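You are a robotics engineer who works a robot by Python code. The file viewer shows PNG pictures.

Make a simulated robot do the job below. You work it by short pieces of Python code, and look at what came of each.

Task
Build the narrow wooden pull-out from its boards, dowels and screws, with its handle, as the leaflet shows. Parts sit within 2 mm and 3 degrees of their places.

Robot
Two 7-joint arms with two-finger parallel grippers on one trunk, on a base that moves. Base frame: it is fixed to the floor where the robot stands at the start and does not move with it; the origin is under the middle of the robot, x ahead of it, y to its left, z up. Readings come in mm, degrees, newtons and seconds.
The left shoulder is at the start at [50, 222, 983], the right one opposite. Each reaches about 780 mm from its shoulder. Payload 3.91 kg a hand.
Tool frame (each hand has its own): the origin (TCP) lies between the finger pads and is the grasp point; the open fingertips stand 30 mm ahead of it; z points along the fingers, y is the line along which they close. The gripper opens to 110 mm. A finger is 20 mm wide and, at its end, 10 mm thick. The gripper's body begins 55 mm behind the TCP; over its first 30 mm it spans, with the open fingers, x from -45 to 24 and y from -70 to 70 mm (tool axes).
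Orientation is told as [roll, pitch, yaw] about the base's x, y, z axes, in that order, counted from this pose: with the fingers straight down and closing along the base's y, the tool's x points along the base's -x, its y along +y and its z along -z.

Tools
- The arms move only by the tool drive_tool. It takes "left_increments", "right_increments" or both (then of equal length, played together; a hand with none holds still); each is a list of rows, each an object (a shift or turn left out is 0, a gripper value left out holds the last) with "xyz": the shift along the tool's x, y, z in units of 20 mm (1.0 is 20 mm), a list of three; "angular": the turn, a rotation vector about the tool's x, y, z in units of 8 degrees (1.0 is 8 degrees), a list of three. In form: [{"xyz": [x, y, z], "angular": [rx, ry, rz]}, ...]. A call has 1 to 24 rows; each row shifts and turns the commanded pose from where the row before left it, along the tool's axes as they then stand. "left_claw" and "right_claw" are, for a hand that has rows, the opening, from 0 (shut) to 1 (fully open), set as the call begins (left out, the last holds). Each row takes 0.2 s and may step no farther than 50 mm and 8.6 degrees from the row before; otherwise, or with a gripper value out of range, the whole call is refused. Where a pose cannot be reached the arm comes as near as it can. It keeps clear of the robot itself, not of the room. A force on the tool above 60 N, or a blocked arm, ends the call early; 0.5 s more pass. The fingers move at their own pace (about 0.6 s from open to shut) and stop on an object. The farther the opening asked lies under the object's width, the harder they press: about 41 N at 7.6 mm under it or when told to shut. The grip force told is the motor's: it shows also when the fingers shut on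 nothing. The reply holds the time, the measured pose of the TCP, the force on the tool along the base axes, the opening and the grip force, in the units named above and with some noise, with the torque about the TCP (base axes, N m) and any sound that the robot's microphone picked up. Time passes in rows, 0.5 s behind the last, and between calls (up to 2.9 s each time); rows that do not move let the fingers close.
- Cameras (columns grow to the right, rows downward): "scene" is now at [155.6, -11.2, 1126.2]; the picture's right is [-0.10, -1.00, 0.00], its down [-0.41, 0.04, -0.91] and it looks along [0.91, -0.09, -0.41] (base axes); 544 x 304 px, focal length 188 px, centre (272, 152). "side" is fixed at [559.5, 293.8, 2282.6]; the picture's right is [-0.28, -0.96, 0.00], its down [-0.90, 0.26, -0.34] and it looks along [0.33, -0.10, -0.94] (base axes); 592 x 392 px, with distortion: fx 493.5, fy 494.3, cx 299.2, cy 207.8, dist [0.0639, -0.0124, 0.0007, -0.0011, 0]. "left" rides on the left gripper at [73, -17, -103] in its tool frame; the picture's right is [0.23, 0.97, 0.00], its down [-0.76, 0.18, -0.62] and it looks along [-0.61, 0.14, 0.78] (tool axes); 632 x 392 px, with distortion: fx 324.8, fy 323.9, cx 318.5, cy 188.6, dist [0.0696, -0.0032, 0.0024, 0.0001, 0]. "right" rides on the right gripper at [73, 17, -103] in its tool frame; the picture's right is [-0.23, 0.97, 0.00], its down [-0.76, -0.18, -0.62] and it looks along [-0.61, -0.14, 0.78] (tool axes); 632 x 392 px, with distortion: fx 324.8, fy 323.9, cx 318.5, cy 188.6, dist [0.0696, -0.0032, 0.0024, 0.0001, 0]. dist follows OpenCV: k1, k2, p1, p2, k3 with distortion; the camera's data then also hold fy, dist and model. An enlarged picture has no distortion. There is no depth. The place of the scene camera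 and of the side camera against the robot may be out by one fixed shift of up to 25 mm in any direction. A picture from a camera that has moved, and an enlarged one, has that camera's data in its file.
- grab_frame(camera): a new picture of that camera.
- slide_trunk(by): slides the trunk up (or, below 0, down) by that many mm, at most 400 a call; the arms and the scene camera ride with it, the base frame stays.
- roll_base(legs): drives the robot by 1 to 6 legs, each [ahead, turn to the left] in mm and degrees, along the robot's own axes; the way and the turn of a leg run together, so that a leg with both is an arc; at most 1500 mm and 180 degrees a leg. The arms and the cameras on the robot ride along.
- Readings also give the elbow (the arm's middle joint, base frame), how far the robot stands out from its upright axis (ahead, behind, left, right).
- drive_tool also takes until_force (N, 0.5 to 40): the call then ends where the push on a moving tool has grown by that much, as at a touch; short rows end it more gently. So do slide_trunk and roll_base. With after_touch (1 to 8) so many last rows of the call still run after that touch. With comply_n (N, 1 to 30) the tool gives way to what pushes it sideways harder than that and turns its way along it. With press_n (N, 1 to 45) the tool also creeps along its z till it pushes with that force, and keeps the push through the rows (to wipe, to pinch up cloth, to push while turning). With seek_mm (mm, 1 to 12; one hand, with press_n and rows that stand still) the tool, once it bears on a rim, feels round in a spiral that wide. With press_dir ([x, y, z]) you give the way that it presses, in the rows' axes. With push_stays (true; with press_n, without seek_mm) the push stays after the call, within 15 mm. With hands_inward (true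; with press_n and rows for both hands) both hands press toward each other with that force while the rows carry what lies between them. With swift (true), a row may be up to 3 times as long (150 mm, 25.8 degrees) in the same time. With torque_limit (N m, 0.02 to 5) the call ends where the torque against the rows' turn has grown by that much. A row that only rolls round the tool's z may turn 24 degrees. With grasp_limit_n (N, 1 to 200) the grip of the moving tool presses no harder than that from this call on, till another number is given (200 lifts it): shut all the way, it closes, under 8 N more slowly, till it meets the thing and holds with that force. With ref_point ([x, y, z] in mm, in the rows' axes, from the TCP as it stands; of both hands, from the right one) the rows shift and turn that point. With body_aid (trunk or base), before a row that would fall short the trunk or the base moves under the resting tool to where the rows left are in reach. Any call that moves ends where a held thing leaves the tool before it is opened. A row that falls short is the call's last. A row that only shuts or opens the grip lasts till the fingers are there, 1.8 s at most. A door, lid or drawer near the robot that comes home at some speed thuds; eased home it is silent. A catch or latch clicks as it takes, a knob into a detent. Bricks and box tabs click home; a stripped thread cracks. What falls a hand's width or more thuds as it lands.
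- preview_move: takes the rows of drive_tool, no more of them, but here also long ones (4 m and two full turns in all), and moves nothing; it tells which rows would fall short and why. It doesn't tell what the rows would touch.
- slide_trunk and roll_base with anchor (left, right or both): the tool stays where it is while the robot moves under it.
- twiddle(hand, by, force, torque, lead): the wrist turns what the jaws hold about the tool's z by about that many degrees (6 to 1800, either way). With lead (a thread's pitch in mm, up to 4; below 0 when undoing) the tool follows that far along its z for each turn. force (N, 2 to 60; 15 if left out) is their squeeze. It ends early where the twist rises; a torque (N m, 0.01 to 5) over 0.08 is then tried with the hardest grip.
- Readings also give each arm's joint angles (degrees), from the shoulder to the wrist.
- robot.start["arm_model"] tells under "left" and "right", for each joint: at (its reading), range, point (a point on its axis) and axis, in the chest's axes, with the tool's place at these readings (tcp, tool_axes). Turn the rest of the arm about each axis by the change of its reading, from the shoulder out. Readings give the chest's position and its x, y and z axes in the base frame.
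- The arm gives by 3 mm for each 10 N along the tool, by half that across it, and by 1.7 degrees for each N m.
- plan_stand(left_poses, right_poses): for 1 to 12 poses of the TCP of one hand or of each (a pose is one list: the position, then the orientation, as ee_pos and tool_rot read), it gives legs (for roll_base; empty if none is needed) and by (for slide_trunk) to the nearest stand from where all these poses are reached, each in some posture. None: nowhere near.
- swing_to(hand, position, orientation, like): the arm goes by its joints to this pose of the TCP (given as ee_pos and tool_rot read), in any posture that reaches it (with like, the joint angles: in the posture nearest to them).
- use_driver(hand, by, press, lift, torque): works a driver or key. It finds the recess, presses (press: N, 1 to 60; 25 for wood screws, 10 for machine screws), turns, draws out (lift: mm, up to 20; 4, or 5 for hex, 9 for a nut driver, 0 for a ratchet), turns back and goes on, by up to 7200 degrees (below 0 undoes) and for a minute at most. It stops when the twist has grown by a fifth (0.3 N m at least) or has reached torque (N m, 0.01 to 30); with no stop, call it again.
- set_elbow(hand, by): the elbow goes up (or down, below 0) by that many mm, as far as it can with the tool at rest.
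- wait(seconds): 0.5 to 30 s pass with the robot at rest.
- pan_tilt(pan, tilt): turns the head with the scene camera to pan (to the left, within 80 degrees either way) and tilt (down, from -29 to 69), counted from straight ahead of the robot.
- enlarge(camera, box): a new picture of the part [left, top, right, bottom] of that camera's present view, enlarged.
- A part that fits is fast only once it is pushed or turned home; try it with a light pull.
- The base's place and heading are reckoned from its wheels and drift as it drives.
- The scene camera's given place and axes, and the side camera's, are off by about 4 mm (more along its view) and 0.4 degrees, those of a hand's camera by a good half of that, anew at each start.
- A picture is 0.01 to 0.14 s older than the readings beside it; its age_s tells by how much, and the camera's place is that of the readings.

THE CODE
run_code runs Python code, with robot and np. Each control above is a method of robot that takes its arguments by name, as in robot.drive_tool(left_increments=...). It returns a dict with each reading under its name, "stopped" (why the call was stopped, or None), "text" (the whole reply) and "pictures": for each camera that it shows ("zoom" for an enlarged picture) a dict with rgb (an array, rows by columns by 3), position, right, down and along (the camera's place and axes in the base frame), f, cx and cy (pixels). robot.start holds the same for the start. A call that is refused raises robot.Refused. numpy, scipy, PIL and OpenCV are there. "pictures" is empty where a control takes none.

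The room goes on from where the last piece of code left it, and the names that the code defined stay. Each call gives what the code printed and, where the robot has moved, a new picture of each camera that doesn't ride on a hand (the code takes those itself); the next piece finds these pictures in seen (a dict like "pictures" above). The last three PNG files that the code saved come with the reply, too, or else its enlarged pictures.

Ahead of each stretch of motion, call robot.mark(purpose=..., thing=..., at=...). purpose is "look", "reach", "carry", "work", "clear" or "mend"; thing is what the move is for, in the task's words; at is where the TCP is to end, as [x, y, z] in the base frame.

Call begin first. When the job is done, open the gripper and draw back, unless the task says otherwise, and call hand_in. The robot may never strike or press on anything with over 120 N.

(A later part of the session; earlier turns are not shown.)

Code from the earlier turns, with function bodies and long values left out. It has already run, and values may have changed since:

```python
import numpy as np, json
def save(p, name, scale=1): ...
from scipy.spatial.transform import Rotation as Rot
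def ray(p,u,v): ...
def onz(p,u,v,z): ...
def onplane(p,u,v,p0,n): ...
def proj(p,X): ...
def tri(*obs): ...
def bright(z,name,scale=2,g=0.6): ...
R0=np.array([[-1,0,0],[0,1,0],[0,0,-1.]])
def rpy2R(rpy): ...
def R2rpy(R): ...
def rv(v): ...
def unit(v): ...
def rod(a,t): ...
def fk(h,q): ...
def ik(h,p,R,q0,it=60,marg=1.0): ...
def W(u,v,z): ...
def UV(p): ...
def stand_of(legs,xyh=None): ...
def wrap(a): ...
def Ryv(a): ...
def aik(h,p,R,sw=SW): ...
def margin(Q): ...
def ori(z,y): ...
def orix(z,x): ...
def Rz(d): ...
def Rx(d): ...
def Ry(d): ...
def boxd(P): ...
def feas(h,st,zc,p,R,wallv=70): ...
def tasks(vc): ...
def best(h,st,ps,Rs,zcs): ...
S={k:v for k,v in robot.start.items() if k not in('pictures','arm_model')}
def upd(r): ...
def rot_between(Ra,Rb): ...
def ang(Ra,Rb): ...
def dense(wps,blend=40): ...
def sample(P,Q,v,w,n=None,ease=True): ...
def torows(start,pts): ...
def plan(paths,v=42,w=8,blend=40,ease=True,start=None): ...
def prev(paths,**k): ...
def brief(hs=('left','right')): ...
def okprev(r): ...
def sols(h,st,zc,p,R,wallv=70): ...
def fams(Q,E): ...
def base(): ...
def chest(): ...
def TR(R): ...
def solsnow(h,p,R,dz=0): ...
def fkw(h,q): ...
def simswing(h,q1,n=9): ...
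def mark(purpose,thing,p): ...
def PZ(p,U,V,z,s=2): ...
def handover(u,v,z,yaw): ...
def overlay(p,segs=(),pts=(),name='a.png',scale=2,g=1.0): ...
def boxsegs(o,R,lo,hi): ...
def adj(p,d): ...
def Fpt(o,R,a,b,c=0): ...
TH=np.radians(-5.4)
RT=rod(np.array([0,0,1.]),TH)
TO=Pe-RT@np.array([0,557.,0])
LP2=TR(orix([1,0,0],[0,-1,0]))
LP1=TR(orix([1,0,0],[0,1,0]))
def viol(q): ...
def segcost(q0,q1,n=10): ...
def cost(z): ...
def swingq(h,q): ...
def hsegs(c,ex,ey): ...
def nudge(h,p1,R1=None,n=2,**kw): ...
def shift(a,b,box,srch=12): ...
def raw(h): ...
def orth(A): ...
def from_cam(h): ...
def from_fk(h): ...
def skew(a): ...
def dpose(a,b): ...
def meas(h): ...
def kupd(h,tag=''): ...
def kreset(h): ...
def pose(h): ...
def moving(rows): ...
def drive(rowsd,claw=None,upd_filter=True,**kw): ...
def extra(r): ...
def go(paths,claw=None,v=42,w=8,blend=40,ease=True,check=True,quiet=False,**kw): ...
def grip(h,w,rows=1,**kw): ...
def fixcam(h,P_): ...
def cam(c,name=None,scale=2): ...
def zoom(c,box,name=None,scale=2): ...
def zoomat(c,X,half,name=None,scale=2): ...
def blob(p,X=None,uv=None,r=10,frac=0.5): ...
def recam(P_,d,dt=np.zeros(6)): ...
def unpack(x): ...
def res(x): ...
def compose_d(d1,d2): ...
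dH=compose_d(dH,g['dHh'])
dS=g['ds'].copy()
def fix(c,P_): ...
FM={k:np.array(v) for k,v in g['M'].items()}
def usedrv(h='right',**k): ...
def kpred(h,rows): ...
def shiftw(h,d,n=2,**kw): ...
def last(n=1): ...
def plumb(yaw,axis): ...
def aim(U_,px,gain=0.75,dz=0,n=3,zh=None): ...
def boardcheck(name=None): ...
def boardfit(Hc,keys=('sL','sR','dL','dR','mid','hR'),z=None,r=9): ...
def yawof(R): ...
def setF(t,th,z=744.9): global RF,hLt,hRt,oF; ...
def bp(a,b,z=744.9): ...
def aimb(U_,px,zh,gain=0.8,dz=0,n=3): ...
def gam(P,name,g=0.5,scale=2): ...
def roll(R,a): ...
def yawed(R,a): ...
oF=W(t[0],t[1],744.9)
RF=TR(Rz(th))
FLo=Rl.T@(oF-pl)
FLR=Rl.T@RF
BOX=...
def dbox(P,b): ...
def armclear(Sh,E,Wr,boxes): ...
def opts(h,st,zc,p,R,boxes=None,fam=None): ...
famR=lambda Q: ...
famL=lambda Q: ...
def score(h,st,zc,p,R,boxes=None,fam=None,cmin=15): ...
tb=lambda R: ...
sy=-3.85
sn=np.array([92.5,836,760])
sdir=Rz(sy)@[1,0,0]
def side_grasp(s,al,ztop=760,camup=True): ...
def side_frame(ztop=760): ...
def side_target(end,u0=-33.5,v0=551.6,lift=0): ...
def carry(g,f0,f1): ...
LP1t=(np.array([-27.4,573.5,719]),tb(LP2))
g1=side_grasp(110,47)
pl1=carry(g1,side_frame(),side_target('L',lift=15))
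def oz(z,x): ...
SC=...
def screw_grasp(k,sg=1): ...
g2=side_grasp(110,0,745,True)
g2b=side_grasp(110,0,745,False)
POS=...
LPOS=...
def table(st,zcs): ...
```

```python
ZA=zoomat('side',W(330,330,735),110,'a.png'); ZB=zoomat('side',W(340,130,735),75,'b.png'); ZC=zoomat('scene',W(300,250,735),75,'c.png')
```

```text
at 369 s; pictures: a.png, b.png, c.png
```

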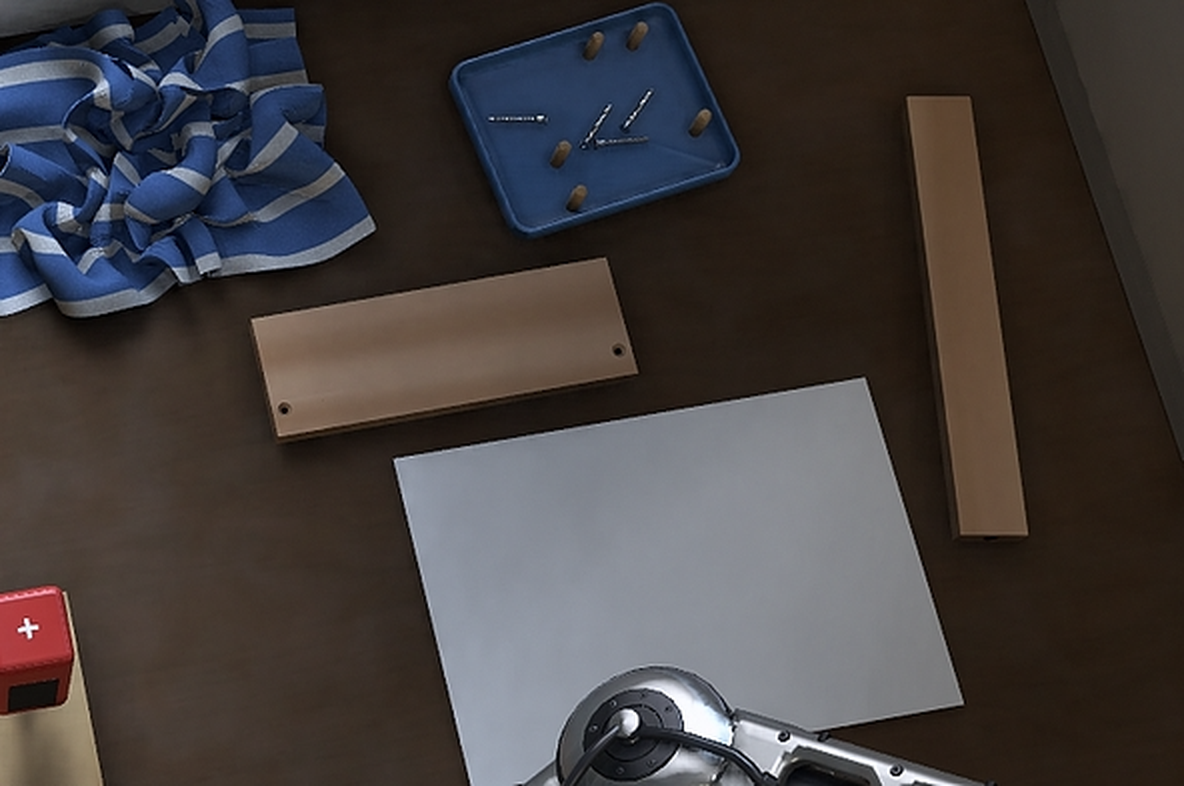

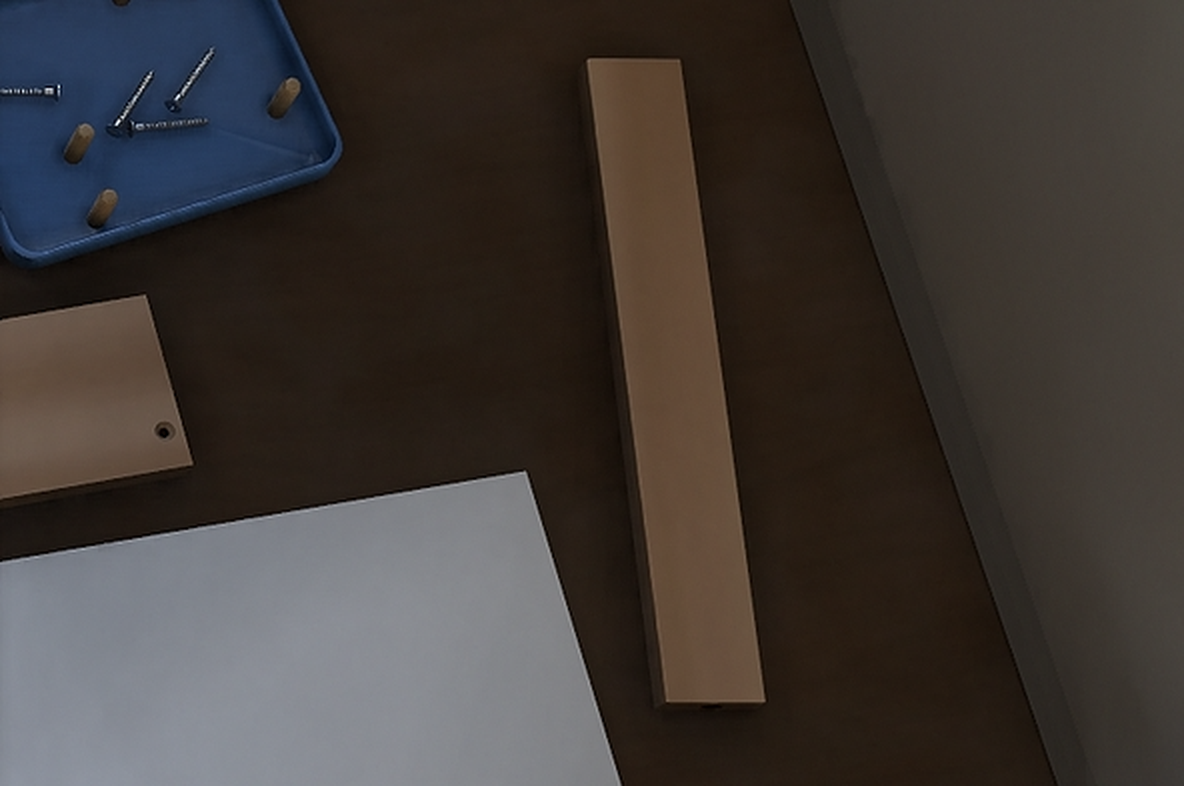

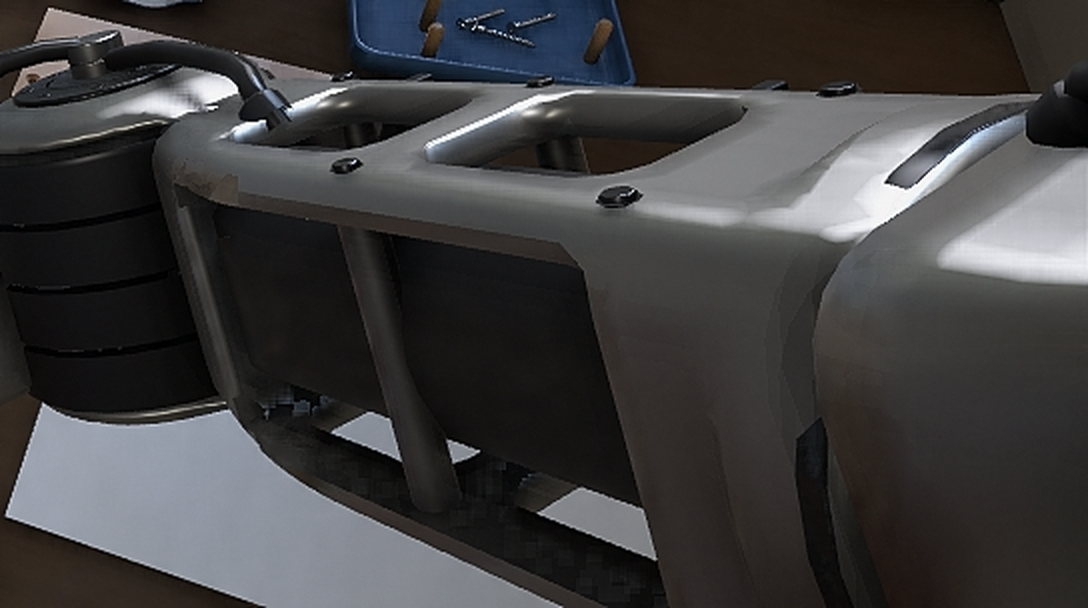

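```python
LM={}
for k,px,z in (('sheetFL',(394,459),733),('sheetFR',(865,377),733),('sheetNR',(963,704),733),('backHL',(284,409),745),('backHR',(618,351),745),('backFL',(251,319),745),('backFR',(605,257),745),('backNR',(638,373),745),('backNL',(278,436),745)): LM[k]=PZ(ZA,*px,z)
for k,px in (('divFL',(588,58)),('divFR',(680,59)),('divNR',(765,701)),('divNL',(666,701))): LM[k]=PZ(ZB,*px,745)
LM['sheetNL']=PZ(ZC,6,516,733)
LM.update(blkFL=np.array([249.7,739.9,800]),blkFR=np.array([250.1,669.9,800]),blkNR=np.array([59.4,670.1,800]),blkNL=np.array([59.6,740.0,800]),yellow=np.array([110.6,703.0,924.9]))
for k in LM: print(k,LM[k].round(1))
TO0,RT0=TO.copy(),RT.copy()
def fix(c,P_):
    if c in('left','right'): return fixcam(c,P_)
    if c=='scene': return adj(P_,dH)
    q=adj(P_,dS); M=RT@RT0.T; q['position']=TO+M@(q['position']-TO0)
    for k in('right','down','along'): q[k]=M@q[k]
    return q
p,R=pose('right')
Rs=TR(Rz(-10)@Ry(-45)@Rz(180)@R0)
def slerpR(Ra,Rb,t): return Ra@Rot.from_rotvec(Rot.from_matrix(Ra.T@Rb).as_rotvec()*t).as_matrix()
Rm=TR(Rz(-5)@Ry(-38)@R0)@Rz(90)
path=[(p+[0,0,32],R),(W(5,675,860),Rm),(W(10,690,870),Rs)]
print(prev({'right':path},blend=15)['text'][:300])
```

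```text
sheetFL [310.6 458.6 733. ]
sheetFR [312.6 167.7 733. ]
sheetNR [111.6 167.5 733. ]
backHL [348.7 518.7 745. ]
backHR [350.3 313.9 745. ]
backFL [407.4 526.5 745. ]
backFR [410.  306.7 745. ]
backNR [334.9 305.6 745. ]
backNL [332.9 525.7 745. ]
divFL [482.   95.3 745. ]
divFR [475.  57. 745.]
divNR [200.1 105.6 745. ]
divNL [206.8 144.5 745. ]
sheetNL [110.7 457.7 733. ]
blkFL [249.7 739.9 800. ]
blkFR [250.1 669.9 800. ]
blkNR [ 59.4 670.1 800. ]
blkNL [ 59.6 740.  800. ]
yellow [110.6 703.  924.9]
right hand would fall short: row 11, 12, 13, 14, 15, 16, 17, 18, 19, 20, 21 (row 11: the arm would meet the robot's body; short by 4.0 mm and 12.0 degrees; another posture of the arm reaches the last pose; with body_aid the robot looks for a place from which the rows are in reach)
at 371 s; pictures: scene, side
```

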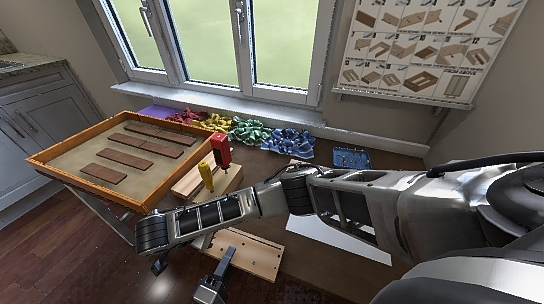

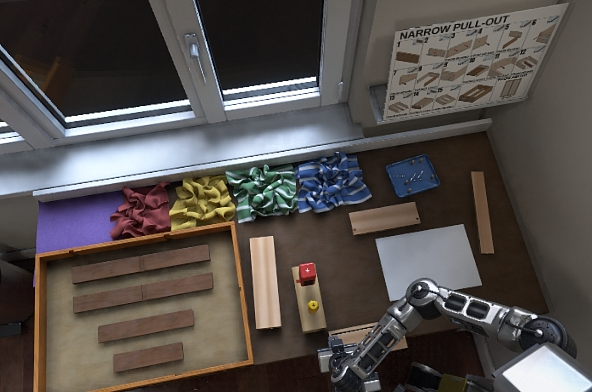

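```python
for tl in (22,30):
    Rs=TR(Rz(-5)@Ry(-tl)@Rz(180)@R0); Rm=TR(Rz(0)@Ry(-22)@R0)@Rz(90)
    path=[(p+[0,0,32],R),(W(10,675,860),Rm),(W(10,690,870),Rs)]
    print(tl,prev({'right':path},blend=15)['text'][:300])
```

```text
22 right hand would fall short: row 11, 12, 13, 14, 15, 16, 17, 18, 19, 20 (row 11: the arm would meet the robot's body; short by 1.0 mm and 9.0 degrees; another posture of the arm reaches the last pose; with body_aid the robot looks for a place from which the rows are in reach)
30 right hand would fall short: row 11, 12, 13, 14, 15, 16, 17, 18, 19, 20 (row 11: the arm would meet the robot's body; short by 1.0 mm and 10.0 degrees; another posture of the arm reaches the last pose; with body_aid the robot looks for a place from which the rows are in reach)
at 374 s; pictures: scene, side
```

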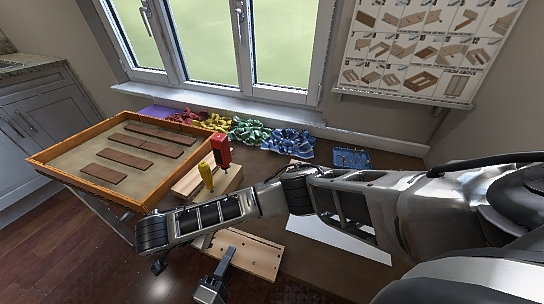

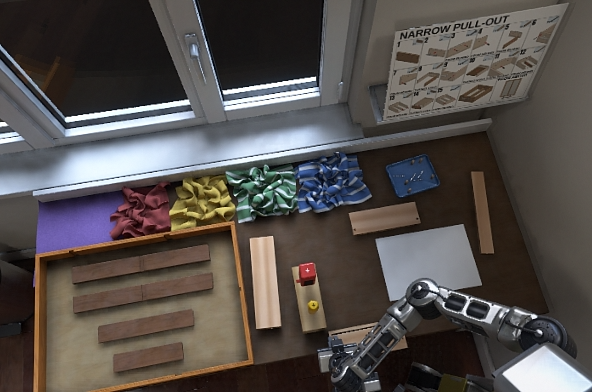

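```python
for tl in (30,42):
    Rs=TR(Rz(-8)@Ry(-tl)@Rz(180)@R0); Rm=TR(Rz(0)@Ry(-28)@R0)@Rz(-90)
    path=[(p+[0,0,32],R),(W(10,675,860),Rm),(W(10,690,870),Rs)]
    print(tl,prev({'right':path},blend=15)['text'][:300])
```

```text
30 every row is in reach
42 every row is in reach
at 376 s; pictures: scene, side
```

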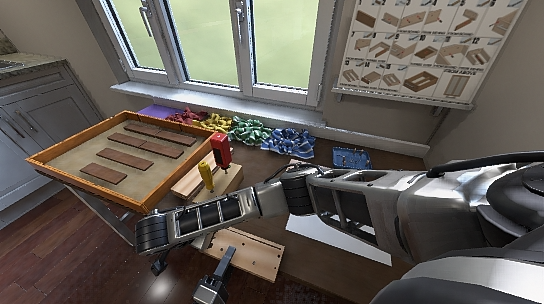

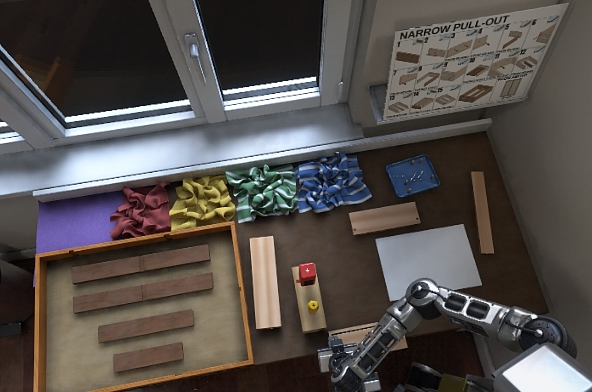

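```python
mark('clear','dowel',W(10,690,870))
grip('right',84,rows=1); kreset('right')
p,R=pose('right'); path[0]=(p+[0,0,32],R)
go({'right':path},blend=15)
Hc=zoomat('scene',W(-15,553,735),75,'a.png'); print(boardfit(Hc,keys=('sL','sR','dR','mid'))); base()
```

```text
right width 84.1 grip 0.1 F [0.57 0.36 0.2 ] T [-0.01  0.04 -0.02]
right: uvz [  8.51 688.76 869.37] z_ax [ 0.67 -0.1  -0.74] x_ax [ 0.73 -0.1   0.67] F [ 0.21 -0.08 -0.5 ] T [ 0.   -0.03  0.  ] w 84.1 g 0.0
    q [78.8, -1.3, -110.0, 74.9, 59.4, -103.1, -35.1] elbow [  58.38  505.13 1117.8 ]
(array([-32.95, 551.69]), np.float64(0.9995811414708465), array([0.1 , 0.03, 0.07, 0.07]))
base uvpsi [-296.23  336.51] 55.9 chest [319.4, -123.5, 1182.7] stands out [524.0, 293.0, 336.0, 293.0] trunk [-424.0, 58.0]
at 383 s; pictures: scene, side, a.png
```

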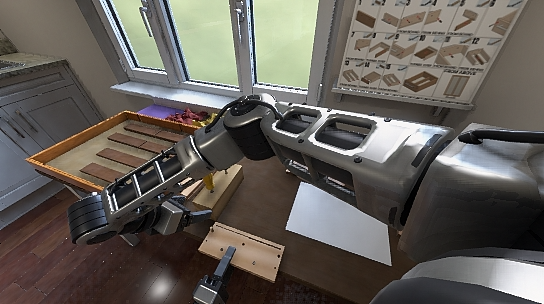

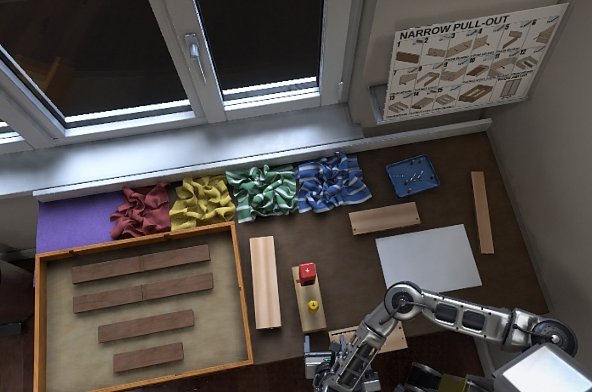

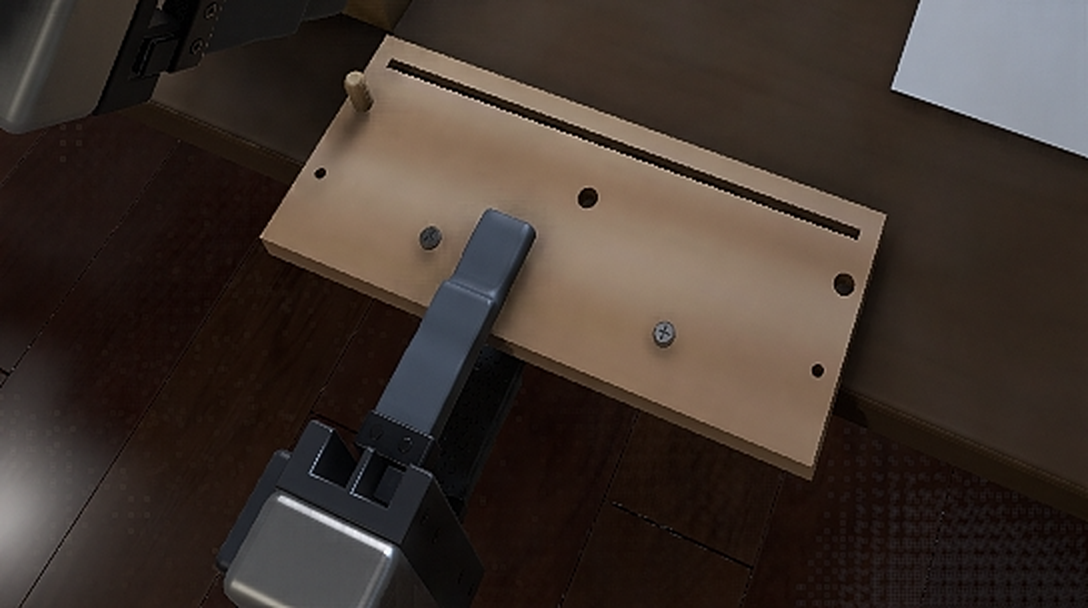

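```python
mark('reach','side board',W(180,830,774))
r=upd(robot.roll_base(legs=[[44,0],[13,14]],anchor='left')); extra(r); print(r['stopped']); kreset('left'); kreset('right'); brief(); base()
r=upd(robot.pan_tilt(pan=-40,tilt=44))
H0=cam('scene'); U0=cam('right','a.png'); Hc=zoomat('scene',W(50,600,745),130,'b.png')
```

```text
>> cut short: leg 1
None
left: uvz [-26.34 574.27 720.26] z_ax [1.   0.01 0.  ] x_ax [ 0.01 -1.    0.  ] F [-0.03 -1.81  2.7 ] T [ 0.1  -0.05  0.14] w 50.4 g 41.0
    q [11.2, 14.1, -76.9, 66.0, -142.1, -36.0, -107.1] elbow [-442.87  610.53  895.7 ]
right: uvz [ 29.11 718.48 869.32] z_ax [ 0.67 -0.1  -0.74] x_ax [ 0.73 -0.1   0.67] F [ 0.54 -0.35 -1.2 ] T [ 0.    0.   -0.01] w 84.1 g 0.1
    q [78.8, -1.3, -110.0, 74.9, 59.4, -103.1, -35.1] elbow [  74.13  532.94 1120.  ]
base uvpsi [-278.31  362.62] 55.9 chest [342.4, -95.3, 1182.9] stands out [524.0, 293.0, 346.0, 293.0] trunk [-425.0, 58.0]
at 386 s; pictures: scene, side, a.png, b.png
```

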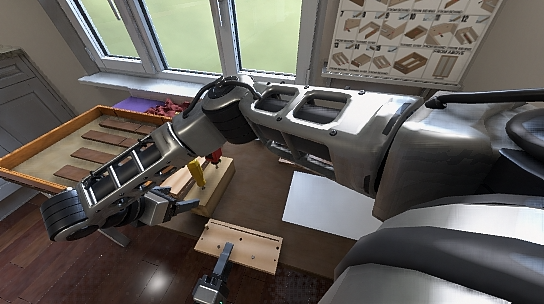

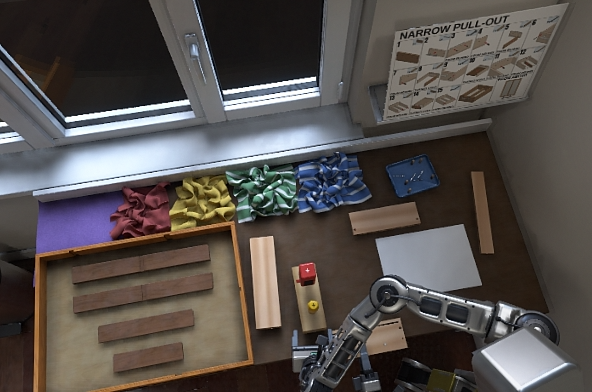

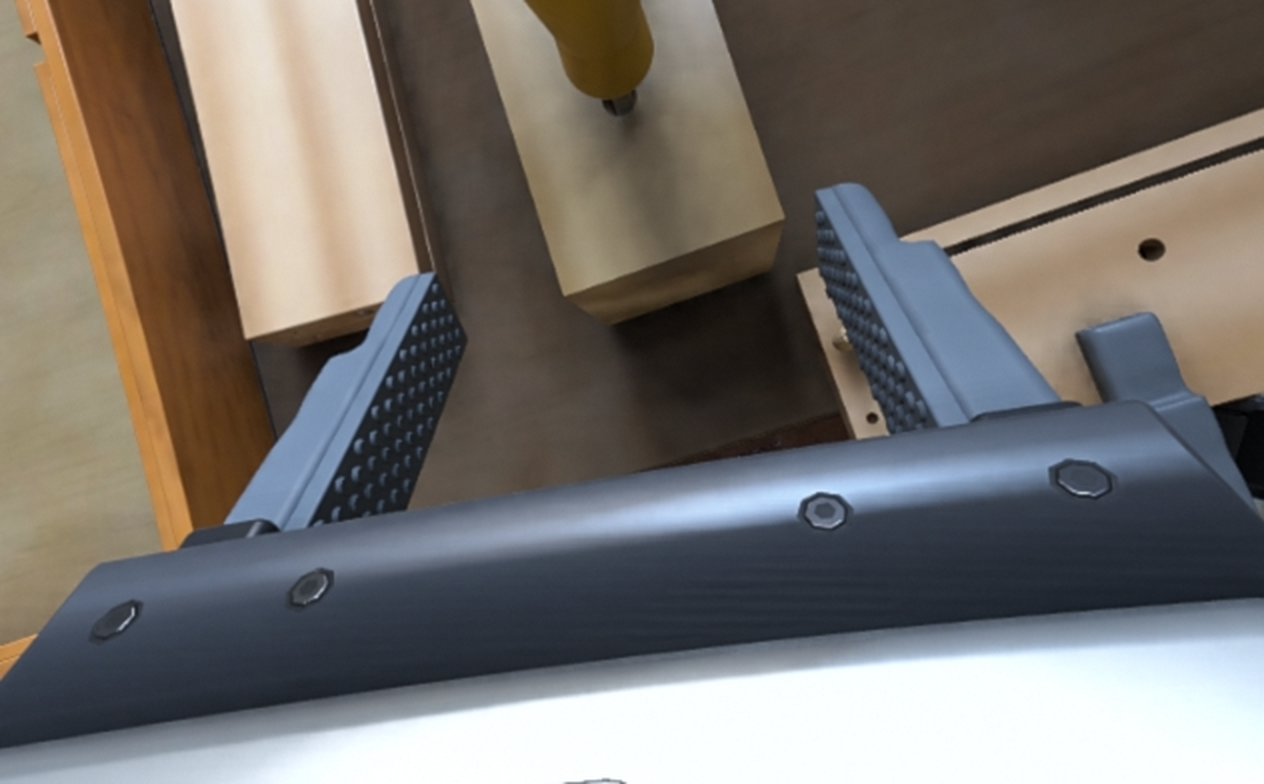

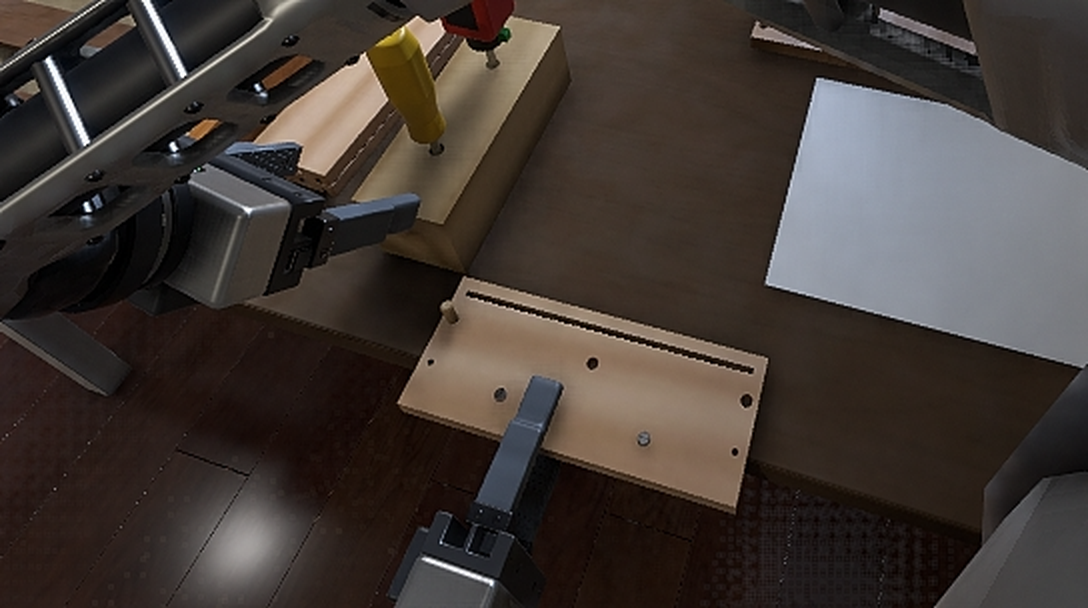

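```python
o,C=chest()
for h in ('left','right'):
    x,R_,P=fkw(h,S[h+'_joint angles']); print(h,'chest-frame points'); print(((P-o)@C).round()); print((x-o)@C)
pl,Rl=pose('left')
# what the left hand would have to do relative to the chest for further base motion
def rel_after(d,turn):
    psi=np.radians(S['robot x, y, heading'][2]); b=np.r_[S['robot x, y, heading'][:2],0]
    hd=psi+np.radians(turn)/2; b2=b+d*np.array([np.cos(hd),np.sin(hd),0]); M=Rz(-turn)
    return b+M@(pl-b2),M@Rl
for d,tn in ((10,0),(20,0),(0,7),(0,14),(12,14),(25,14)):
    print(d,tn,prev({'left':[rel_after(d,tn)]},v=10,w=3)['text'][:220])
ZS=zoomat('side',W(-150,450,600),130,'a.png')
```

```text
left chest-frame points
[[  50.  158.    0.]
 [  50.  222.    0.]
 [  67.  244.  -85.]
 [ 111.  276. -287.]
 [ 143.  217. -354.]
 [ 206.   68. -463.]
 [ 237.   23. -463.]]
[ 314.74  -87.93 -462.5 ]
right chest-frame points
[[  50. -158.   -0.]
 [  50. -222.   -0.]
 [ 138. -220.  -17.]
 [ 340. -197.  -64.]
 [ 375. -117. -101.]
 [ 409.   62. -173.]
 [ 425.   29. -214.]]
[ 464.9   -52.96 -313.86]
10 0 every row is in reach
20 0 left hand would fall short: row 2, 3, 4 (row 2: the arm would meet the robot's body; short by 8.0 mm and 0.0 degrees; the last pose is in reach with the trunk moved by -100.0 mm; with body_aid the robot looks for a place
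0 7 every row is in reach
0 14 left hand would fall short: row 6, 7, 8, 9 (row 6: the arm would meet the robot's body; short by 10.0 mm and 2.0 degrees; the last pose is in reach with the trunk moved by -50.0 mm; with body_aid the robot looks for a pl
12 14 left hand would fall short: row 5, 6, 7, 8, 9, 10 (row 5: the arm would meet the robot's body; short by 9.0 mm and 1.0 degrees; the last pose is in reach with the trunk moved by -50.0 mm; with body_aid the robot looks fo
25 14 left hand would fall short: row 4, 5, 6, 7, 8, 9, 10 (row 4: the arm would meet the robot's body; short by 10.0 mm and 1.0 degrees; the last pose is in reach with the trunk moved by -50.0 mm; with body_aid the robot look
at 388 s; pictures: scene, side, a.png
```

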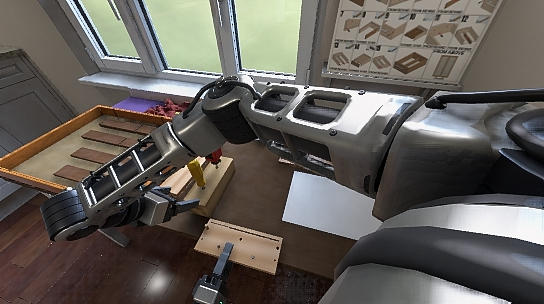

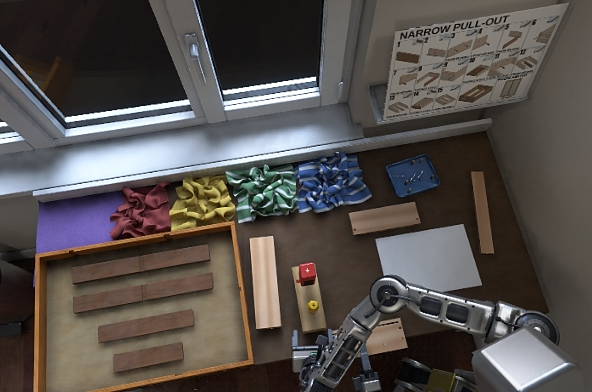

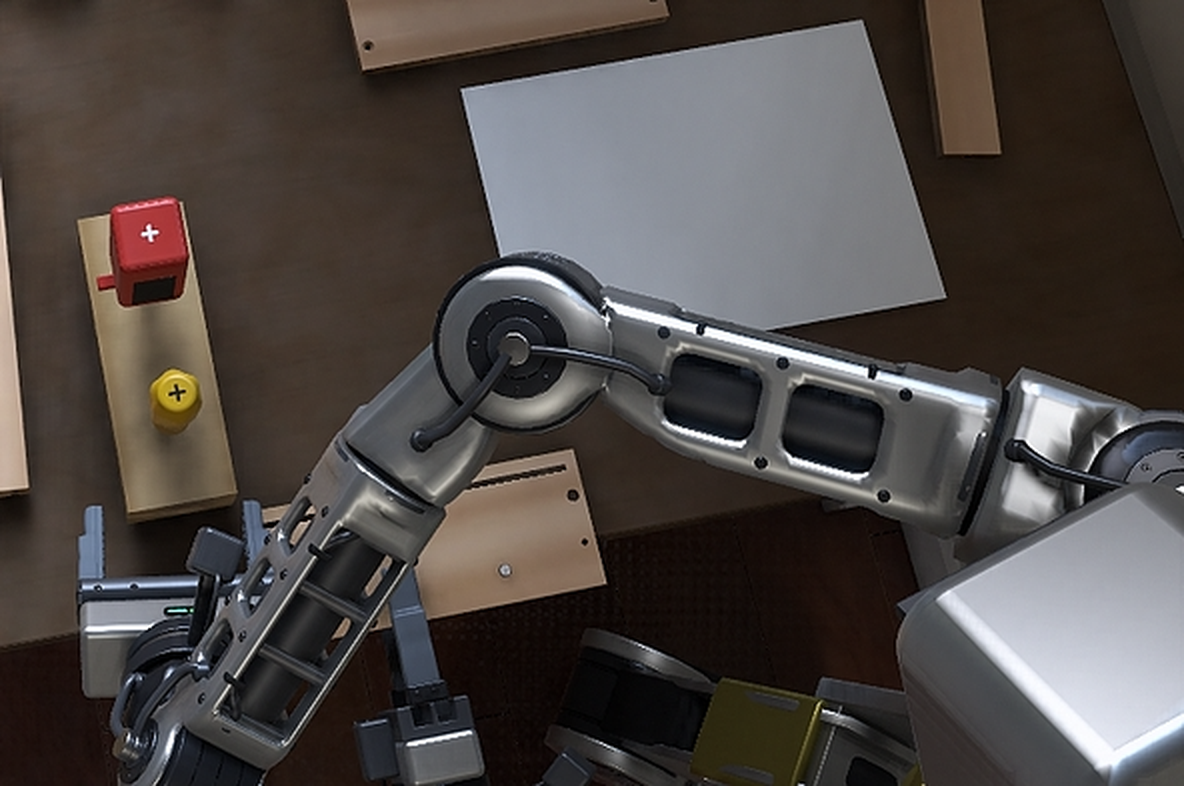

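```python
r=upd(robot.slide_trunk(by=-60,anchor='both')); extra(r); print(r['stopped']); kreset('left'); kreset('right'); brief(); base()
pl,Rl=pose('left')
for d,tn in ((12,7),(22,14),(22,18)):
    print(d,tn,prev({'left':[rel_after(d,tn)]},v=10,w=3)['text'][:220])
```

```text
None
left: uvz [-25.98 574.22 720.22] z_ax [1.   0.01 0.  ] x_ax [ 0.01 -1.   -0.  ] F [ 0.92 -0.21 -1.  ] T [-0.02  0.05 -0.01] w 50.4 g 41.6
    q [7.2, 19.7, -70.0, 84.9, -138.4, -23.2, -115.4] elbow [-475.65  609.84  840.  ]
right: uvz [ 29.06 717.72 869.15] z_ax [ 0.67 -0.1  -0.74] x_ax [ 0.73 -0.1   0.67] F [-0.68 -0.26 -0.5 ] T [ 0.03 -0.07  0.02] w 84.1 g 0.1
    q [85.0, 1.0, -105.7, 81.0, 63.4, -108.7, -35.8] elbow [  94.2   531.02 1089.8 ]
base uvpsi [-278.48  362.3 ] 55.9 chest [342.5, -96.1, 1122.9] stands out [524.0, 293.0, 374.0, 293.0] trunk [-365.0, 118.0]
12 7 every row is in reach
22 14 every row is in reach
22 18 every row is in reach
at 392 s; pictures: scene, side
```

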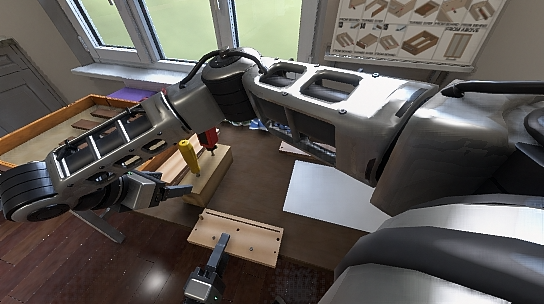

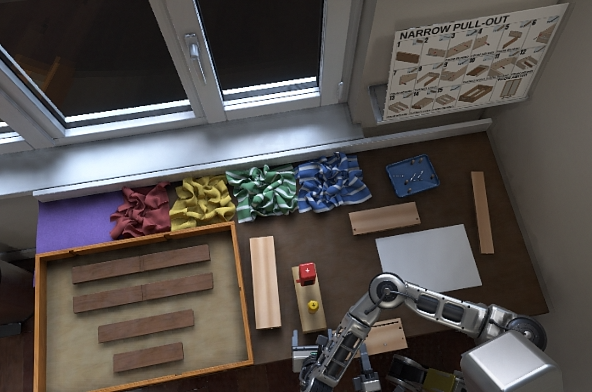

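```python
r=upd(robot.roll_base(legs=[[23,14]],anchor='left')); extra(r); print(r['stopped']); kreset('left'); kreset('right'); brief(); base()
H0=cam('scene'); U0=cam('right','a.png'); Hc=zoomat('scene',W(50,600,745),130,'b.png')
```

```text
None
left: uvz [-23.96 574.72 720.19] z_ax [1.   0.01 0.  ] x_ax [ 0.01 -1.    0.  ] F [-0.26  0.58 -0.6 ] T [0.03 0.   0.03] w 50.4 g 40.9
    q [14.8, 13.6, -83.2, 79.9, -141.9, -22.4, -109.2] elbow [-478.56  600.23  840.1 ]
right: uvz [-51.36 801.18 868.53] z_ax [ 0.67  0.06 -0.74] x_ax [0.74 0.08 0.67] F [-0.82  0.12 -0.2 ] T [ 0.02  0.   -0.04] w 84.1 g 0.0
    q [84.7, 1.1, -105.6, 81.1, 63.0, -108.8, -36.1] elbow [  51.4   634.15 1092.5 ]
base uvpsi [-262.49  381.29] 69.4 chest [355.8, -74.6, 1123.6] stands out [524.0, 293.0, 336.0, 293.0] trunk [-366.0, 117.0]
at 397 s; pictures: scene, side, a.png, b.png
```

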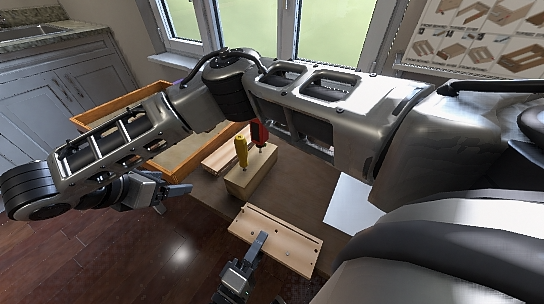

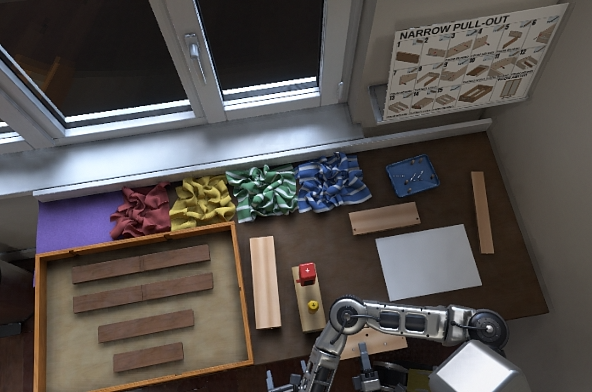

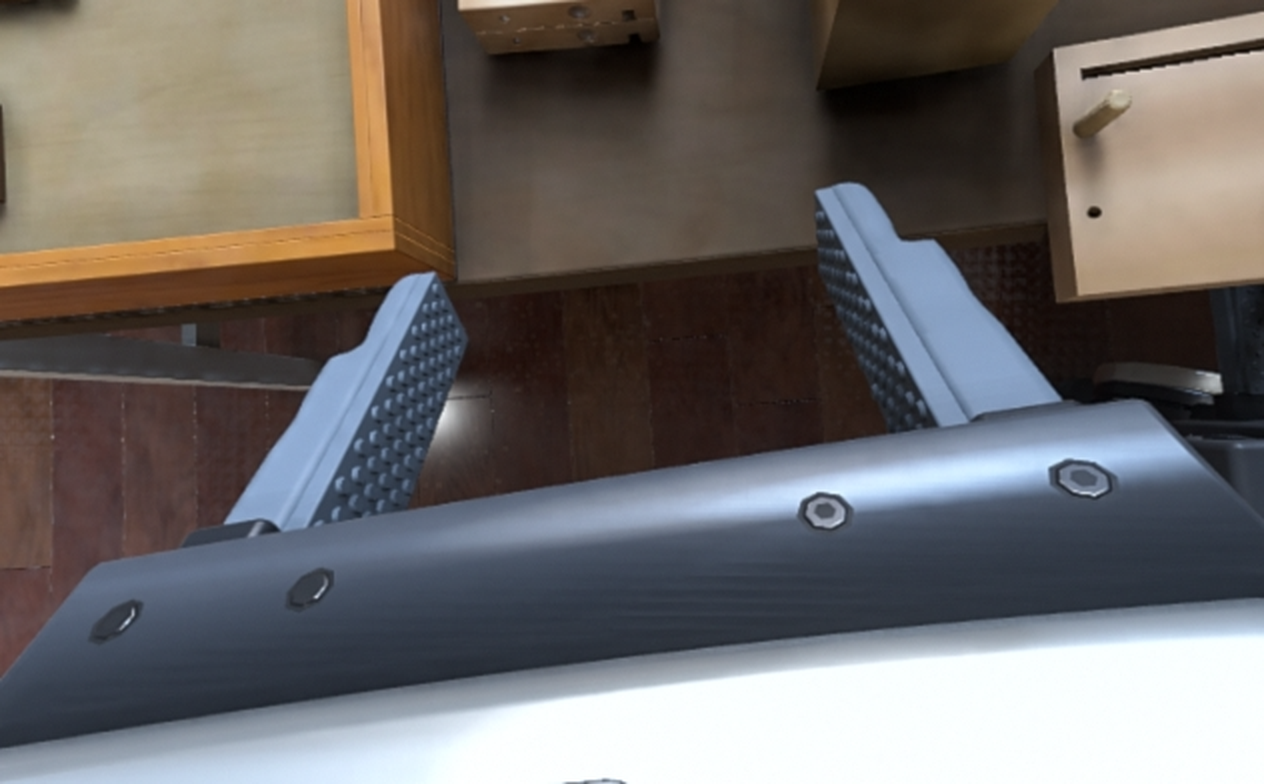

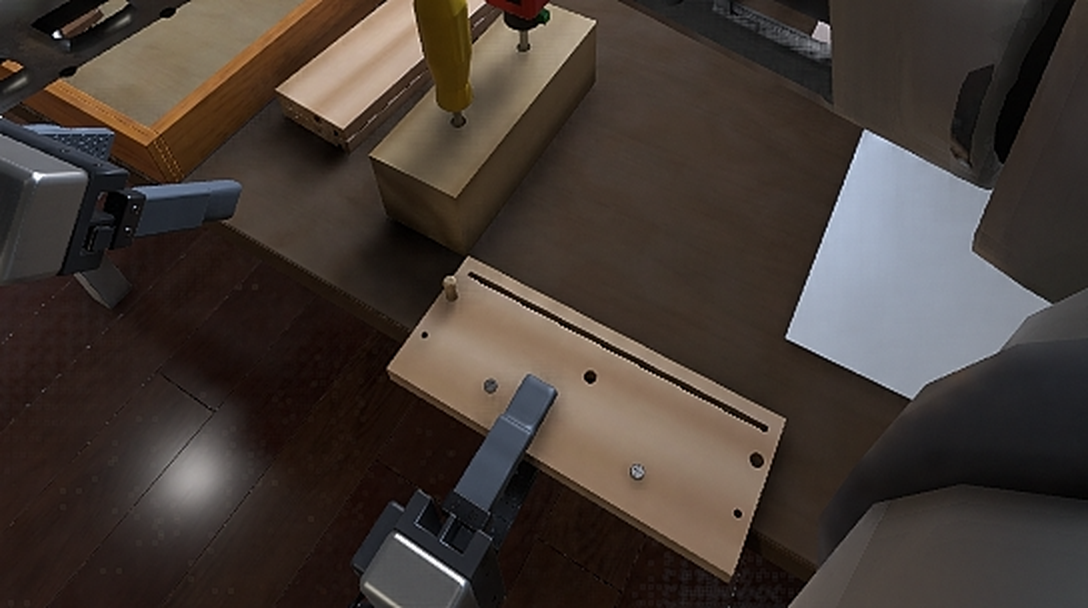

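```python
from scipy.optimize import least_squares
def unadj(p,d):
    q=dict(p); A=np.c_[p['right'],p['down'],p['along']]@rv(d[3:6]).T; q['position']=np.array(p['position'])-d[:3]; q['right'],q['down'],q['along']=A.T; return q
def FLpose():
    pl,Rl=pose('left'); return pl+Rl@FLo,Rl@FLR
def register(obsT,obsF,apply=True,sigT=(10,10,1.0),sigH=(4,4,3,0.4,0.4,0.4),zF=744.9):
    "obsT: (pic,cam,U,V,uvz); obsF: (pic,cam,U,V,(a,b,c)) on the held front"
    global TO,RT,TH,dH,oF,RF
    o0,RF0=FLpose(); c0=W(100,600,0)
    def unpack(x):
        M=Rz(x[2]); TO_=c0+np.r_[x[0],x[1],0]+M@(TO-c0); RT_=M@RT
        yaw=np.degrees(np.arctan2(RF0[1,0],RF0[0,0]))+x[11]
        return TO_,RT_,dH+x[3:9],np.r_[o0[:2]+x[9:11],zF],Rz(yaw)
    def res(x):
        TO_,RT_,dH_,o_,R_=unpack(x); e=[]
        for kind,obs in (('T',obsT),('F',obsF)):
            for pic,c,U,V,X in obs:
                Xw=TO_+RT_@np.array(X,float) if kind=='T' else Fpt(o_,R_,*X)
                pp=adj(unadj(pic,dH),dH_) if c=='scene' else pic
                dist=(Xw-pp['position'])@pp['along']; e+=list((proj(pp,Xw)-[U/2,V/2])*dist/pp['f']/0.7)
        return np.r_[e,x[:3]/sigT,x[3:9]/sigH,x[9:]/[1.5,1.5,0.3]]
    s=least_squares(res,np.zeros(12)); print('x',s.x.round(2)); n=2*(len(obsT)+len(obsF)); print('res mm',(s.fun[:n]*0.7).reshape(-1,2).round(1).tolist())
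    if apply:
        TO,RT,dH,oF,RF=unpack(s.x); TH=np.arctan2(RT[1,0],RT[0,0]); print('front',UV(oF),yawof(RT.T@RF) if False else np.degrees(np.arctan2((RT.T@RF)[1,0],(RT.T@RF)[0,0])))
LM['sideNL']=np.array([95.2,873.0,760]); LM['sideNR']=np.array([90.1,798.6,760])
obsT=[(Hc,'scene',370,155,LM['blkNL']),(Hc,'scene',456,198,LM['blkNR']),(Hc,'scene',597,20,LM['blkFR']),(Hc,'scene',786,338,LM['sheetNL']),(Hc,'scene',276,90,LM['sideNL']),(Hc,'scene',341,131,LM['sideNR']),
      (U0,'right',818,89,[59.6,740,730]),(U0,'right',459,11,LM['sideNL'])]
F3=lambda k,c=0:(FM[k][0],FM[k][1],c)
obsF=[(Hc,'scene',424,335,F3('sL')),(Hc,'scene',590,377,F3('mid')),(Hc,'scene',756,460,F3('dR')),(Hc,'scene',737,513,F3('sR')),(U0,'right',1094,212,F3('sL')),(U0,'right',1075,297,(110,0,0)),(U0,'right',1054,48,(110,86.9,0))]
register(obsT,obsF); base(); brief()
```

```text
x [ 1.21  0.83  0.26  0.24  1.78  0.68 -0.01  0.05 -0.04 -0.31  0.34 -0.07]
res mm [[-0.8, 0.2], [-0.4, 0.3], [-0.1, 0.9], [0.7, -0.7], [-1.0, -0.0], [1.9, -0.8], [-0.8, 0.9], [0.6, -0.5], [-0.1, -0.0], [-0.2, -0.0], [-0.1, 0.0], [-0.1, 0.1], [-0.1, 0.1], [1.0, -0.8], [-0.6, 0.2]]
front [-32.   552.84 744.9 ] 0.35513483280756253
base uvpsi [-264.62  382.01] 69.1 chest [355.8, -74.6, 1123.6] stands out [524.0, 293.0, 336.0, 293.0] trunk [-366.0, 117.0]
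left: uvz [-25.21 574.35 720.19] z_ax [1. 0. 0.] x_ax [ 0. -1.  0.] F [-0.25  0.58 -0.6 ] T [0.03 0.   0.03] w 50.4 g 40.9
    q [14.8, 13.6, -83.2, 79.9, -141.9, -22.4, -109.2] elbow [-479.68  601.93  840.1 ]
right: uvz [-51.57 800.93 868.53] z_ax [ 0.67  0.06 -0.74] x_ax [0.74 0.08 0.67] F [-0.81  0.13 -0.2 ] T [ 0.02  0.   -0.04] w 84.1 g 0.0
    q [84.7, 1.1, -105.6, 81.1, 63.0, -108.8, -36.1] elbow [  50.43  633.43 1092.5 ]
at 397 s; pictures: none, as the robot has not moved
```

```python
sn=np.array([92.6,835.8,760]); 
def WP(g): return (W(*g[0]),TR(g[1]))
g1=side_grasp(110,47); f0=side_frame()
hov=(g1[0]-g1[1][:,2]*42,g1[1])
fT=side_target('L',u0=UV(oF)[0],v0=UV(oF)[1],lift=28); pT=carry(g1,f0,fT)
Rp=lambda t,yw: Rz(yw)@Ry(90*t)@Rz(-sy*min(1,t))@g1[1]
chain=[(np.array([50,830,865.]),g1[1]),hov,g1,(g1[0]+[-5,0,60],g1[1]),(np.array([100,825,940.]),Rp(.5,0)),(np.array([-5,765,1005.]),Rp(1,15)),(np.array([5,690,1000.]),Rp(1,75)),pT,(pT[0]-[0,0,28],pT[1])]
print(np.abs(Rp(1,90)-pT[1]).max(),pT[0])
for k in (3,5,6,7,9):
    r=prev({'right':[WP(g) for g in chain[:k]]},blend=10); print(k,r['text'][:300])
```

```text
1.1102230246251565e-16 [ 17.4  676.62 964.94]
3 every row is in reach
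5 every row is in reach
6 every row is in reach
7 every row is in reach
9 every row is in reach
at 400 s; pictures: scene, side
```

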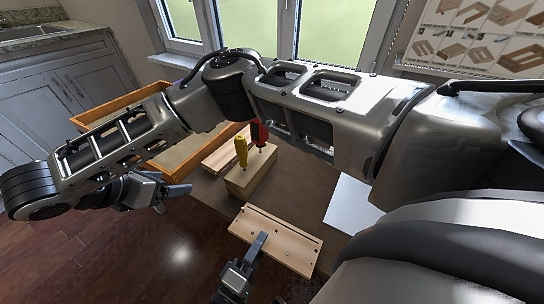

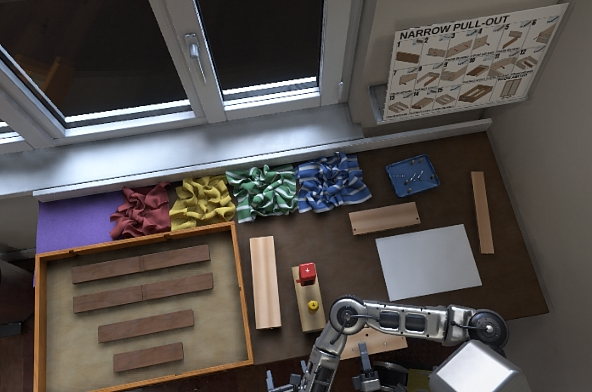

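```python
mark('reach','side board',WP(g1)[0])
go({'right':[WP(g) for g in chain[:2]]},claw={'right':83},v=30,blend=40)
U0=cam('right','a.png'); Hc=zoomat('scene',W(150,820,800),60,'b.png'); ZS=zoomat('side',W(150,820,800),70,'c.png')
```

```text
right: uvz [150.02 832.21 803.18] z_ax [ 0.73 -0.05 -0.68] x_ax [ 0.68 -0.05  0.73] F [-0.26 -0.43 -0.2 ] T [ 0.   -0.03  0.03] w 83.0 g 0.0
    q [82.5, 12.2, -119.3, 60.0, 60.5, -88.6, -48.1] elbow [ 105.75  609.99 1077.8 ]
at 403 s; pictures: scene, side, a.png, b.png, c.png
```

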